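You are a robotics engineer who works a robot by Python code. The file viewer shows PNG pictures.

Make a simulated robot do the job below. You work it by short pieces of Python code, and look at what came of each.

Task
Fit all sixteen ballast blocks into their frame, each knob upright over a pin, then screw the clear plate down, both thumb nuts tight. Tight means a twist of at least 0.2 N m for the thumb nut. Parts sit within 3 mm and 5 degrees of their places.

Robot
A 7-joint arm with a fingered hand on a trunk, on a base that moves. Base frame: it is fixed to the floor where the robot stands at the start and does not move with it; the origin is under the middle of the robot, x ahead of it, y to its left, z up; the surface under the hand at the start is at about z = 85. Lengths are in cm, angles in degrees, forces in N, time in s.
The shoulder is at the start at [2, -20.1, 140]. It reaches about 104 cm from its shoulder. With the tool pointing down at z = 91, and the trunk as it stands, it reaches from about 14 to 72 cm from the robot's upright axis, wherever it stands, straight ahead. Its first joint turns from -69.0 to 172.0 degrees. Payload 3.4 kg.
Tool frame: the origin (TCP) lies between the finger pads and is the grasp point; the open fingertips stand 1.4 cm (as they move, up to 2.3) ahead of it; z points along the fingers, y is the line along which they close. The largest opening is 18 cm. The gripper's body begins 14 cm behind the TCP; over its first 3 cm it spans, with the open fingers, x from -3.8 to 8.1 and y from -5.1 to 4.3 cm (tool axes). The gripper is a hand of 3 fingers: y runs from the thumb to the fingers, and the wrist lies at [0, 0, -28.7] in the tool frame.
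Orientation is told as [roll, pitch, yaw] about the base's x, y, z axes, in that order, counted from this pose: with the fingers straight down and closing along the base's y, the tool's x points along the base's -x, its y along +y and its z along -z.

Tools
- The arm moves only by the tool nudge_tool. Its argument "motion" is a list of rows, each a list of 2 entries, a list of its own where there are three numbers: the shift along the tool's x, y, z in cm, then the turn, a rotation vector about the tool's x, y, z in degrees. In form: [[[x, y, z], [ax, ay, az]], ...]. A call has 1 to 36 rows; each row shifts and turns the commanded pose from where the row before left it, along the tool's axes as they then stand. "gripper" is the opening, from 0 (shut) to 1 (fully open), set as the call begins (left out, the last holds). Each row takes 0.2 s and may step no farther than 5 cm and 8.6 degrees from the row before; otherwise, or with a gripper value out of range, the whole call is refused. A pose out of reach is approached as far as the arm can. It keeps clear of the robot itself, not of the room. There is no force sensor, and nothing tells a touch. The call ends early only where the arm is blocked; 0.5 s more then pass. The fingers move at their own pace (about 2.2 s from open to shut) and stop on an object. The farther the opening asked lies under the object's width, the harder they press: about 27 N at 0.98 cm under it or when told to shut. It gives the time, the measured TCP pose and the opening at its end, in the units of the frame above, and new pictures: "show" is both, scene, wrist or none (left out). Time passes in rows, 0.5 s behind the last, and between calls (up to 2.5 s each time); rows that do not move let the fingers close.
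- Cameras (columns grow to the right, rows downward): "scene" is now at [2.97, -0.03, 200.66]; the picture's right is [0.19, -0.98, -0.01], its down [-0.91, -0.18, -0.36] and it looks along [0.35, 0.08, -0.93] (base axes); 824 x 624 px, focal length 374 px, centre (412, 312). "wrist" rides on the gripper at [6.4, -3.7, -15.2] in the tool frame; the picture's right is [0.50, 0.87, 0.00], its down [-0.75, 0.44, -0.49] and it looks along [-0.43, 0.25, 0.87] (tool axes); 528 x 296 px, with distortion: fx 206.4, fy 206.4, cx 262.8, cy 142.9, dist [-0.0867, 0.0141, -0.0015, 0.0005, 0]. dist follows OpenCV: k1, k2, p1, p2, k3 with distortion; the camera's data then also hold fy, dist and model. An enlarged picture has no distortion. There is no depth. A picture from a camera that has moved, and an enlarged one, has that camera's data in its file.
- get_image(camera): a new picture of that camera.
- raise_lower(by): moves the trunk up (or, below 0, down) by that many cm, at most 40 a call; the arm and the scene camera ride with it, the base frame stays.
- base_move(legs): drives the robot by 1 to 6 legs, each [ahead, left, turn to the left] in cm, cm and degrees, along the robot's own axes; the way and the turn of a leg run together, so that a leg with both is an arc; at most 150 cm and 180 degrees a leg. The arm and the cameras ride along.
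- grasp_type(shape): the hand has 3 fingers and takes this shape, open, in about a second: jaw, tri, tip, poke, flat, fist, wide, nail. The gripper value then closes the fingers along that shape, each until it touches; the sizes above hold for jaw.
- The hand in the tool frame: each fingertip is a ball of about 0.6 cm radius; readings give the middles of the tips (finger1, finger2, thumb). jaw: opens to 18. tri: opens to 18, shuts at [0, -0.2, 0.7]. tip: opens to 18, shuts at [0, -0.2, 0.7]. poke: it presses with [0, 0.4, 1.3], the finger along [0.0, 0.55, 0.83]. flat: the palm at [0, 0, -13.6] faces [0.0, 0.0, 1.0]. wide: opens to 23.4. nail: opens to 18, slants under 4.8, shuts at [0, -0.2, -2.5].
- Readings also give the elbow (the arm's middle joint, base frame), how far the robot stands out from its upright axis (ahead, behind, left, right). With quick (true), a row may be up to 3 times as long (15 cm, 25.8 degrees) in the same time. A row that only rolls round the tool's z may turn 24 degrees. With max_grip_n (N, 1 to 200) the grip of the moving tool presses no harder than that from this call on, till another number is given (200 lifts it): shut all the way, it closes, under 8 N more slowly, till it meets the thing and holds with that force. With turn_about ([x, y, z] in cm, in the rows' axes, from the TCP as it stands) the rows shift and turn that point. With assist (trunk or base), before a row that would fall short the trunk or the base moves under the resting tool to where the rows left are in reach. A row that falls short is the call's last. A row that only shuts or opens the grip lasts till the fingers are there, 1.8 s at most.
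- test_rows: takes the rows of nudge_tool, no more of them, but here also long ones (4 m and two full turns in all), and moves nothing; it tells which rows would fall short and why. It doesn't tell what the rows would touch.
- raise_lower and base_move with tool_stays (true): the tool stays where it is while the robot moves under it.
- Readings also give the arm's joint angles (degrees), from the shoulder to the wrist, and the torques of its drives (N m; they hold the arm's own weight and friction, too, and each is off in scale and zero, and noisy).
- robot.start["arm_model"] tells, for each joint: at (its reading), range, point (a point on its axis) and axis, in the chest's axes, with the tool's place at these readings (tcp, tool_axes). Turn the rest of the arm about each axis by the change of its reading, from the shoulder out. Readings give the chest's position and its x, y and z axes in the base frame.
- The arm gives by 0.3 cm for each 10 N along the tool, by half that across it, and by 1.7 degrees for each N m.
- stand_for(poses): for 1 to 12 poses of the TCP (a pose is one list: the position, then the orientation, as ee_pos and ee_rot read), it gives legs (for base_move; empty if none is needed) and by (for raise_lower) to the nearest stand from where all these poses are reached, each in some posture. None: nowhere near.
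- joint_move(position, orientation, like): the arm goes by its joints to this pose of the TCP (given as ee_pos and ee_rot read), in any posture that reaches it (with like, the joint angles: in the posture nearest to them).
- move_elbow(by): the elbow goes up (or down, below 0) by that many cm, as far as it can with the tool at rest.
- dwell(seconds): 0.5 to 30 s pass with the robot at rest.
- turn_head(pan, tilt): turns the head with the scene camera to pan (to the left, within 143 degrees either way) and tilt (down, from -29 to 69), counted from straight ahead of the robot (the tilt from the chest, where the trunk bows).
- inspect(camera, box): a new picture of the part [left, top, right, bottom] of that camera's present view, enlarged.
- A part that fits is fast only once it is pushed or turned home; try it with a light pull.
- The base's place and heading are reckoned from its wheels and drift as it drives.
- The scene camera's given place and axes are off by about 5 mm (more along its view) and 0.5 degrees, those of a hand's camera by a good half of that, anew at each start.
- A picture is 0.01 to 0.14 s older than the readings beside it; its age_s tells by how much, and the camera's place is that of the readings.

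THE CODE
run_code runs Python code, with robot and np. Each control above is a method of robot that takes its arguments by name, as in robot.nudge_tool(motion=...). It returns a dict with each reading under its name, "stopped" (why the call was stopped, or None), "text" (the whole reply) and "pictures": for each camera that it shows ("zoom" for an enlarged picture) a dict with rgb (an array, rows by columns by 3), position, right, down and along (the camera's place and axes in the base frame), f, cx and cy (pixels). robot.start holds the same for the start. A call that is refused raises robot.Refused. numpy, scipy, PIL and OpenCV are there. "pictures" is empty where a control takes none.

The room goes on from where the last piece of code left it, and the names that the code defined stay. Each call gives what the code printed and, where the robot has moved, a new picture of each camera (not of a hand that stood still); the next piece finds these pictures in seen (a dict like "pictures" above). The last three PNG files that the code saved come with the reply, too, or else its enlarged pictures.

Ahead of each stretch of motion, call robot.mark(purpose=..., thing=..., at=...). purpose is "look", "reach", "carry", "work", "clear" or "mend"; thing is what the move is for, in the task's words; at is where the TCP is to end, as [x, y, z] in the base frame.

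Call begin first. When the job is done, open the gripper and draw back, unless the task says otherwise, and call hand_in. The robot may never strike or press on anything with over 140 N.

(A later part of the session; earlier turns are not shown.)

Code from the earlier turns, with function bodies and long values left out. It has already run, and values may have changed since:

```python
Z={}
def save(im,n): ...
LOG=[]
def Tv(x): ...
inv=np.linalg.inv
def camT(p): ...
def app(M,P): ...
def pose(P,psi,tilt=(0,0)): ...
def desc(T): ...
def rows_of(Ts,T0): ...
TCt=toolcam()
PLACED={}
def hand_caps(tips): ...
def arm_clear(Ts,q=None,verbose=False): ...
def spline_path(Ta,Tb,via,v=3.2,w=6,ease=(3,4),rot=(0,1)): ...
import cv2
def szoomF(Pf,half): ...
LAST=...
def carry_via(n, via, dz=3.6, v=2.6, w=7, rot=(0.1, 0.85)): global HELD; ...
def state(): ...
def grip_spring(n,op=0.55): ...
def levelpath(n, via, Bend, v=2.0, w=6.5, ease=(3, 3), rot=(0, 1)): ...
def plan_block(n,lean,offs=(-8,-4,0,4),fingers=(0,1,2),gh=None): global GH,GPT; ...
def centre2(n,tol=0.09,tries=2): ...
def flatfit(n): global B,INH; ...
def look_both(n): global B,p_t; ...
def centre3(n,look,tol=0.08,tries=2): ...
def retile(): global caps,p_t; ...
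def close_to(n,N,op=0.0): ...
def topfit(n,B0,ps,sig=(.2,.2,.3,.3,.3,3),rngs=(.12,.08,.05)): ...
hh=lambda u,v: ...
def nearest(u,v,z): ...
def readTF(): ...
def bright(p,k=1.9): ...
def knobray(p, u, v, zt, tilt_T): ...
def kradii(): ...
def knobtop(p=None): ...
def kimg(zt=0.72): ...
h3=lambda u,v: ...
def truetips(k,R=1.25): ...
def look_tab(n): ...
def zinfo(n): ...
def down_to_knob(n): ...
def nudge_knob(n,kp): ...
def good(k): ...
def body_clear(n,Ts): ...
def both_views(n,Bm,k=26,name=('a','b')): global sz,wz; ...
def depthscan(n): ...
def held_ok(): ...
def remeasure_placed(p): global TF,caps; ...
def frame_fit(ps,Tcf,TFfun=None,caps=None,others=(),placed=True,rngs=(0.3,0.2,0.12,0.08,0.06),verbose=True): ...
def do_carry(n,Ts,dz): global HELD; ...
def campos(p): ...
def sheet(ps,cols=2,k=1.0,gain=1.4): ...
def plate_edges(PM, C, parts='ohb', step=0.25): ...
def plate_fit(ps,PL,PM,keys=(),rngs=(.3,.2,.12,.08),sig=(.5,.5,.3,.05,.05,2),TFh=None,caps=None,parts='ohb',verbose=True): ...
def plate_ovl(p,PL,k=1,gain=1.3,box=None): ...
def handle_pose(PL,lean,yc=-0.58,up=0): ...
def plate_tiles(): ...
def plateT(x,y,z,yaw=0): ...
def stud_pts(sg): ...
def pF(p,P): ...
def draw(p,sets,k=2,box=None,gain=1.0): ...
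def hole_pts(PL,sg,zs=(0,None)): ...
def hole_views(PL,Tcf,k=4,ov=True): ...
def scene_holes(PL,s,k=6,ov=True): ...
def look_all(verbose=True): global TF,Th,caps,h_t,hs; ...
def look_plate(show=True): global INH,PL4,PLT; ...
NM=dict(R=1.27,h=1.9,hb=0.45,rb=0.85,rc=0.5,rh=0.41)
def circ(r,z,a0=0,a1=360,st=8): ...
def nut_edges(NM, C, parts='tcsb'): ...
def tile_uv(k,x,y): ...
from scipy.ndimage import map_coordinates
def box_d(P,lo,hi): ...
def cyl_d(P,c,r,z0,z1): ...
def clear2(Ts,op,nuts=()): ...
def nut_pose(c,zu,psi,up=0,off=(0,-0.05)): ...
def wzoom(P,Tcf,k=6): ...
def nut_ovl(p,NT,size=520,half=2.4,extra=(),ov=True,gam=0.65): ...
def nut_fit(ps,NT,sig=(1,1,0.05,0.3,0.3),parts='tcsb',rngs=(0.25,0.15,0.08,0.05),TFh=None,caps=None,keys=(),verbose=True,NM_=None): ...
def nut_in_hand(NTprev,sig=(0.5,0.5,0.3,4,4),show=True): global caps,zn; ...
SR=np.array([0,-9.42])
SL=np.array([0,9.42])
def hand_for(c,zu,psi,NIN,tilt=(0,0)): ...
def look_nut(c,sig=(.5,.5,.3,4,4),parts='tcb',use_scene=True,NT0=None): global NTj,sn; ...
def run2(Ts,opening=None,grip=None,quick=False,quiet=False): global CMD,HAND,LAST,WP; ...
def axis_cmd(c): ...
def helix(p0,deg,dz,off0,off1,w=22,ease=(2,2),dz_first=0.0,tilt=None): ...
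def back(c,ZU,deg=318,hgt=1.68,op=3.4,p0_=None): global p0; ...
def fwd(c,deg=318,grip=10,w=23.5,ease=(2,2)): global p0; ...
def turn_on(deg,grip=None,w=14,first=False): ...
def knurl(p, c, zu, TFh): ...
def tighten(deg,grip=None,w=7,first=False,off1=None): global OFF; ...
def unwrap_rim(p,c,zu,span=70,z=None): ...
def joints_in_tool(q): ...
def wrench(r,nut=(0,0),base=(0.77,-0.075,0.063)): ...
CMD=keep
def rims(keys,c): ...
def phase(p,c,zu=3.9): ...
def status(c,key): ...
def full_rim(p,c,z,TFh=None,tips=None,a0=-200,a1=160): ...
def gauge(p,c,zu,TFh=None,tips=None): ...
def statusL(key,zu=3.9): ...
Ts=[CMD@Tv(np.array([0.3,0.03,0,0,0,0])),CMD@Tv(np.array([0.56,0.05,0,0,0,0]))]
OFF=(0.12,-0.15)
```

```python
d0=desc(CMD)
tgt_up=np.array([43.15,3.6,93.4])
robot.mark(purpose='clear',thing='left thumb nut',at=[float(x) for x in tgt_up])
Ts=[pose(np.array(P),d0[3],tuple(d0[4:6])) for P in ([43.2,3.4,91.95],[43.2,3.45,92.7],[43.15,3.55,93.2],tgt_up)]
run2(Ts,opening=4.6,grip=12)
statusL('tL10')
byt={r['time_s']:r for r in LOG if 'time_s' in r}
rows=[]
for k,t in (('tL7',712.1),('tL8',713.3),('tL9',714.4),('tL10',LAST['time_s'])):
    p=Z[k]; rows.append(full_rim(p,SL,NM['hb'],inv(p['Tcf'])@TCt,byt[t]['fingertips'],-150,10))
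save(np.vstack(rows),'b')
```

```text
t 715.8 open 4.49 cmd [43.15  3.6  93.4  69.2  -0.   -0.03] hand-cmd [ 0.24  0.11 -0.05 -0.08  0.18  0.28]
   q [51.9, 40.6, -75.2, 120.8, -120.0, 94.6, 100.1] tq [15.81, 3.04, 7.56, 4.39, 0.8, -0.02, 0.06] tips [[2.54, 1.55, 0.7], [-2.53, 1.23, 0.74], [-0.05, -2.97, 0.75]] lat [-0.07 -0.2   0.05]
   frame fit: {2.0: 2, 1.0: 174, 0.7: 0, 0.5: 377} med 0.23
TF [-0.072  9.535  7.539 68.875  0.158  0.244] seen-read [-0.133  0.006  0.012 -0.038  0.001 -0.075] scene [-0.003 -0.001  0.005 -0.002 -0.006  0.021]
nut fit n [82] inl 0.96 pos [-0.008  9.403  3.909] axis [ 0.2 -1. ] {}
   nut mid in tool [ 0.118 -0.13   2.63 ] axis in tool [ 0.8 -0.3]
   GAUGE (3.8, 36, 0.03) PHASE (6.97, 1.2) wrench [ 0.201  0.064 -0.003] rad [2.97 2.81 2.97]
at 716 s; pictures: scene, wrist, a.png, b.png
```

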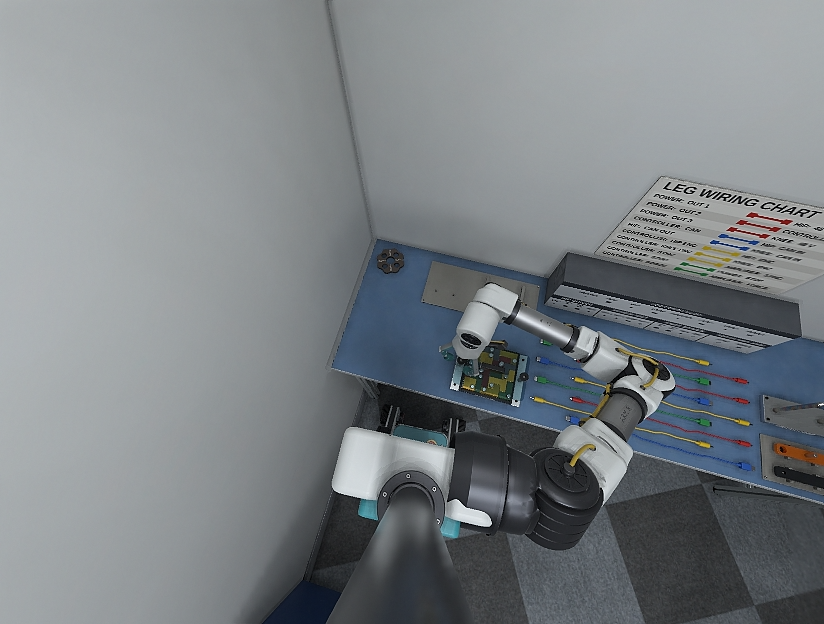

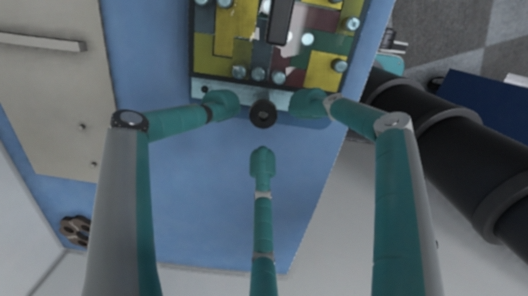

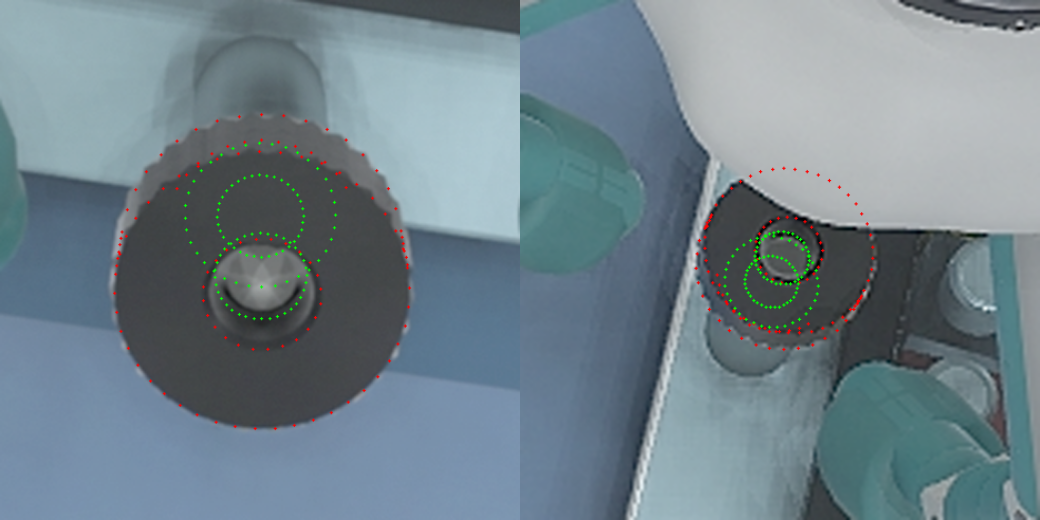

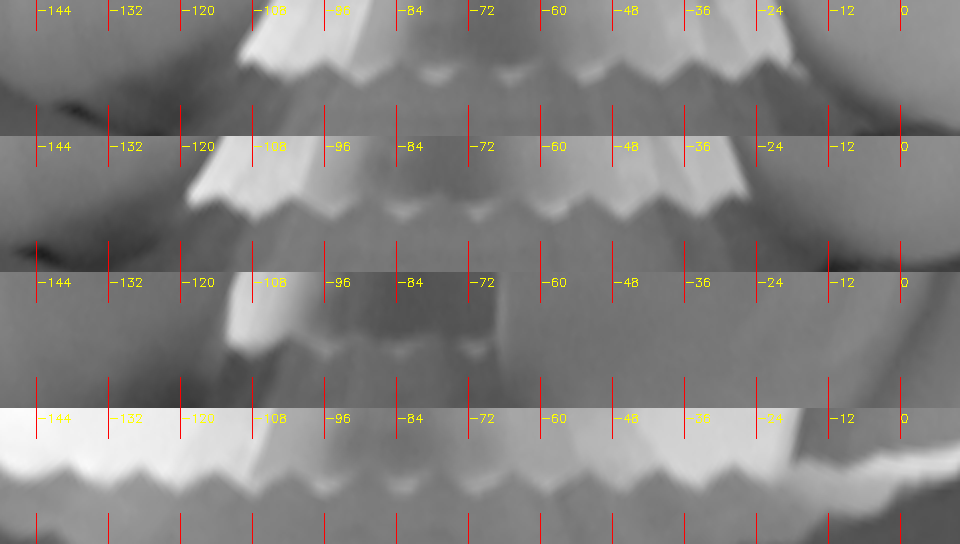

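```python
d0=desc(CMD)
tg=pose(d0[:3]+np.array([2.0,13.0,16.0]),d0[3],(0,0))
a=d0[:3]
Ts=spline_path(CMD,tg,[a+np.array([0,0.5,5.0]),a+np.array([0.8,5.5,12.5])],v=3.5,w=4,ease=(2,4))
print(len(Ts),arm_clear(Ts)); print(robot.test_rows(motion=rows_of(Ts,CMD))['text'])
robot.mark(purpose='clear',thing='ballast frame',at=[float(x) for x in tg[:3,3]])
run2(Ts,opening=12)
TF=readTF()
sF=szoomF([0,0,3],6); Z['final_s']=sF
save(cv2.resize((255*(sF['rgb'][90:560,130:690]/255.)**0.8).astype(np.uint8),None,fx=2,fy=2,interpolation=cv2.INTER_CUBIC),'a')
s2=szoomF([12,-8,0],2); save(s2['rgb'],'b')
```

```text
9 (np.float64(22.1), np.float64(21.1), array([  67.,   18.,  -68.,  112., -106.,  110.,  112.]))
every row is in reach
fingertips at the last pose, as now bent (base frame): [[43.1, 14.8, 108.7], [45.0, 19.4, 108.7], [48.1, 15.6, 108.7]]
t 718.1 open 11.99 cmd [ 45.15  16.6  109.4   69.2    0.     0.  ] hand-cmd [ 0.23  0.12 -0.12 -0.11 -0.    0.28]
   q [79.3, 19.4, -80.7, 111.0, -97.5, 98.9, 115.0] tq [19.3, -0.89, 9.32, 0.98, 0.68, -0.15, 0.09] tips [[5.72, 3.26, 0.75], [-5.69, 3.26, 0.7], [0.0, -6.52, 0.79]] lat [ 0.04 -0.02 -0.  ]
at 718 s; pictures: scene, wrist, a.png, b.png
```

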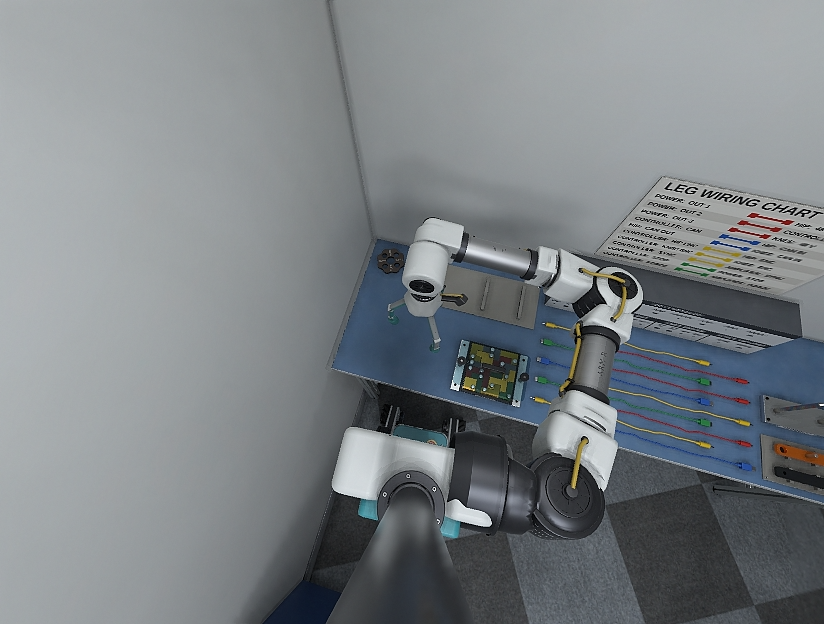

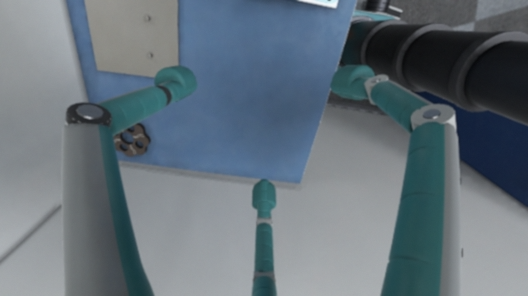

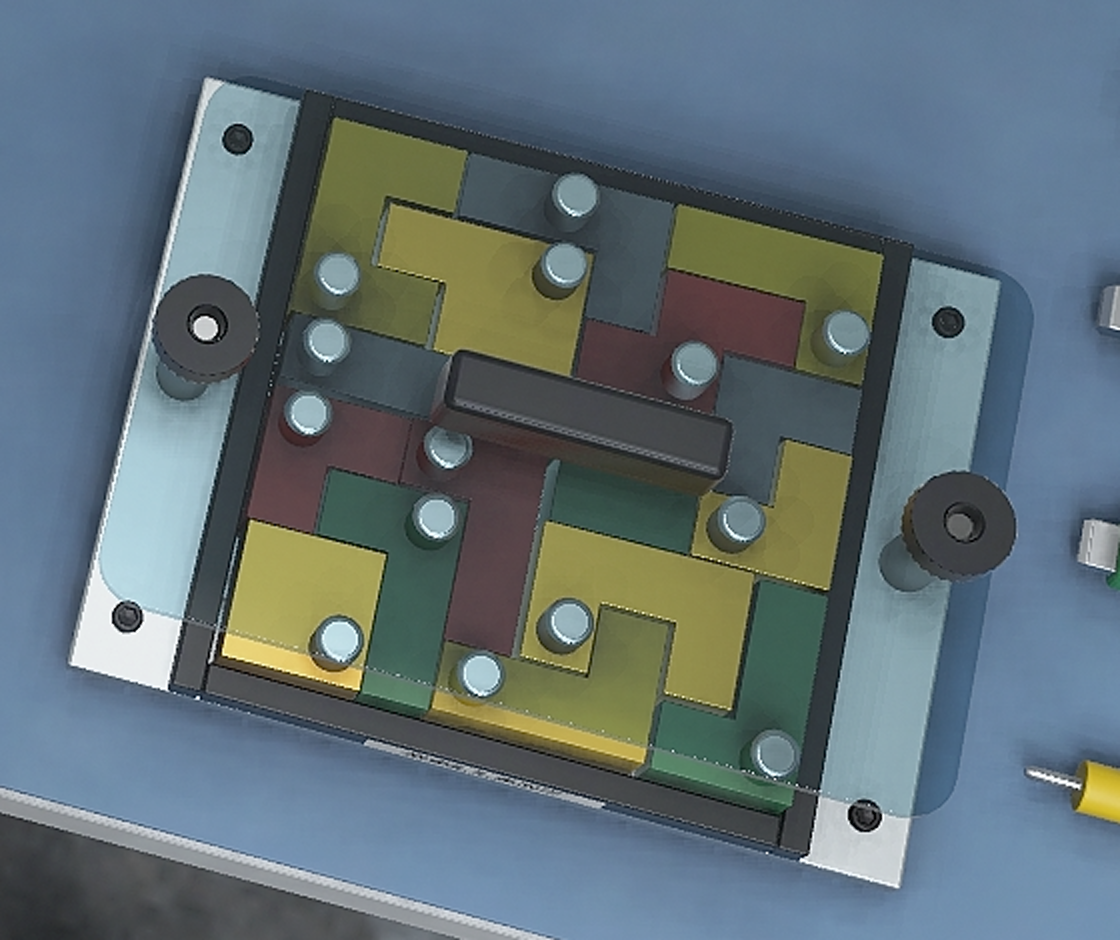

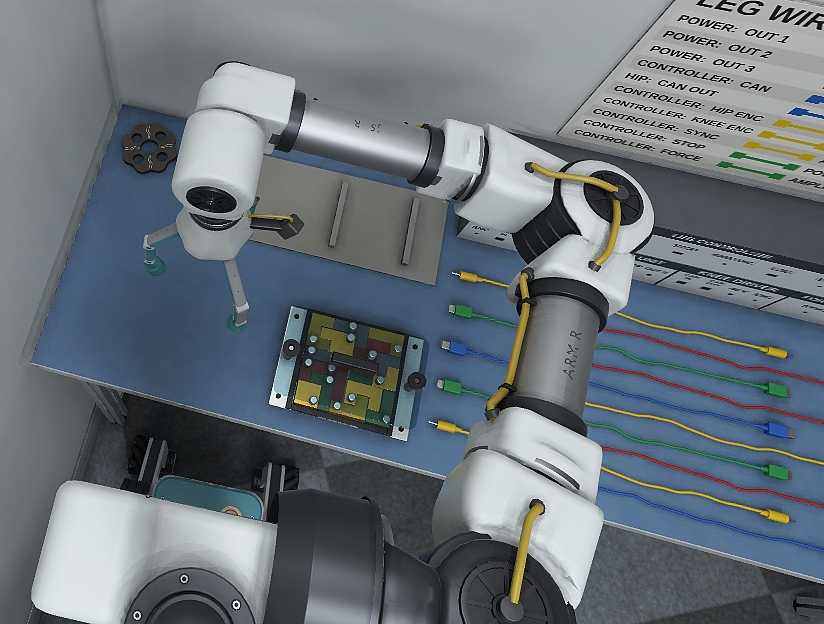

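```python
sF['Tcf']=frame_fit([sF],sF['Tcf'],lambda T:TF,hand_caps(LAST['fingertips']),list(PLACED.items()),rngs=(0.3,0.15,0.1))
for c,nm in((SR,'right'),(SL,'left')):
    s=szoomF([c[0],c[1],5],6); s['Tcf']=inv(camT(s))@camT(sF)@sF['Tcf']
    T,_=nut_fit([s],Tv(np.r_[c,3.9,0,0,0]),sig=(.3,.3,.002,.02,.02),parts='tc')
    C=app(inv(s['Tcf']@T),np.zeros(3)); az=np.degrees(np.arctan2(C[1],C[0]))
    a=az+np.arange(-50,50,0.5); rr=np.arange(1.19,1.33,0.01); g=s['rgb'].astype(float).mean(2)
    A,Rr=np.meshgrid(np.radians(a),rr,indexing='ij')
    uv=pF(s,app(T,np.c_[(Rr*np.cos(A)).ravel(),(Rr*np.sin(A)).ravel(),np.full(A.size,NM['hb'])]))
    pr=map_coordinates(g,[uv[:,1],uv[:,0]],order=1).reshape(A.shape).mean(1); pr-=np.polyval(np.polyfit(a,pr,5),a)
    cz=np.sum(-pr*np.hanning(len(a))*np.exp(1j*30*np.radians(a)))
    print(nm,'phase',round(np.degrees(np.angle(cz))/30%12,1),round(abs(cz)/len(a),2))
old=Z['s16']; old=old[0] if isinstance(old,list) else old
def topview(p,z):
    xs=np.arange(9,-9,-0.035); ys=np.arange(9,-9,-0.035); X,Y=np.meshgrid(xs,ys,indexing='ij')
    uv=pF(p,np.c_[X.ravel(),Y.ravel(),np.full(X.size,z)])
    return np.stack([map_coordinates(p['rgb'][:,:,k].astype(float),[uv[:,1],uv[:,0]],order=1).reshape(X.shape) for k in range(3)],2).clip(0,255).astype(np.uint8)
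save(np.hstack([topview(old,1.0),np.clip(topview(sF,1.0)*1.25,0,255).astype(np.uint8)]),'a')
print(len(PLACED))
```

```text
frame fit: {2.0: 0, 1.0: 276, 0.7: 0, 0.5: 293} med 0.31
nut fit n [67] inl 0.64 pos [ 0.029 -9.411  3.9  ] axis [ 0. -0.] {}
right phase 7.7 1.38
nut fit n [61] inl 0.69 pos [0.044 9.367 3.9  ] axis [ 0. -0.] {}
left phase 6.5 1.55
16
at 718 s; pictures: a.png
```

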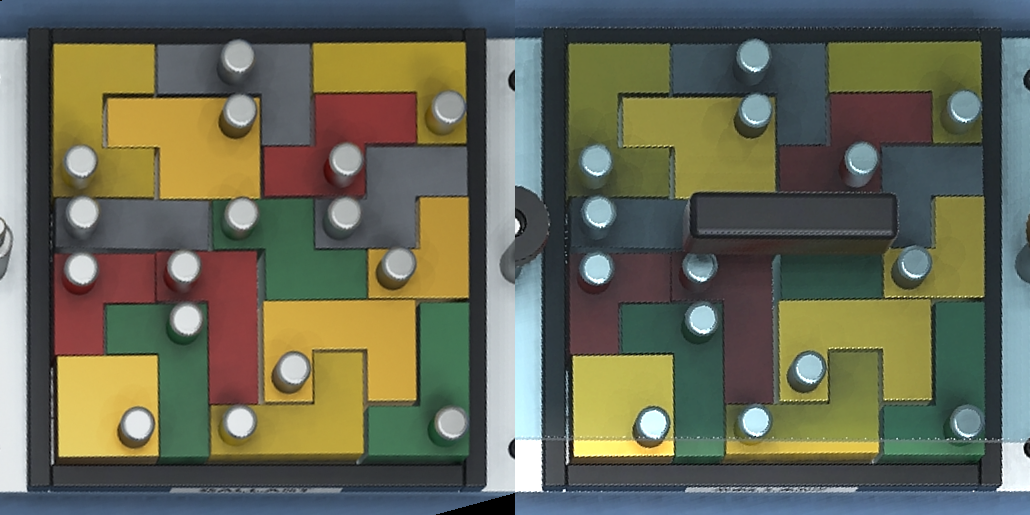

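Request:
hand_in()

```text
Handed in.
```

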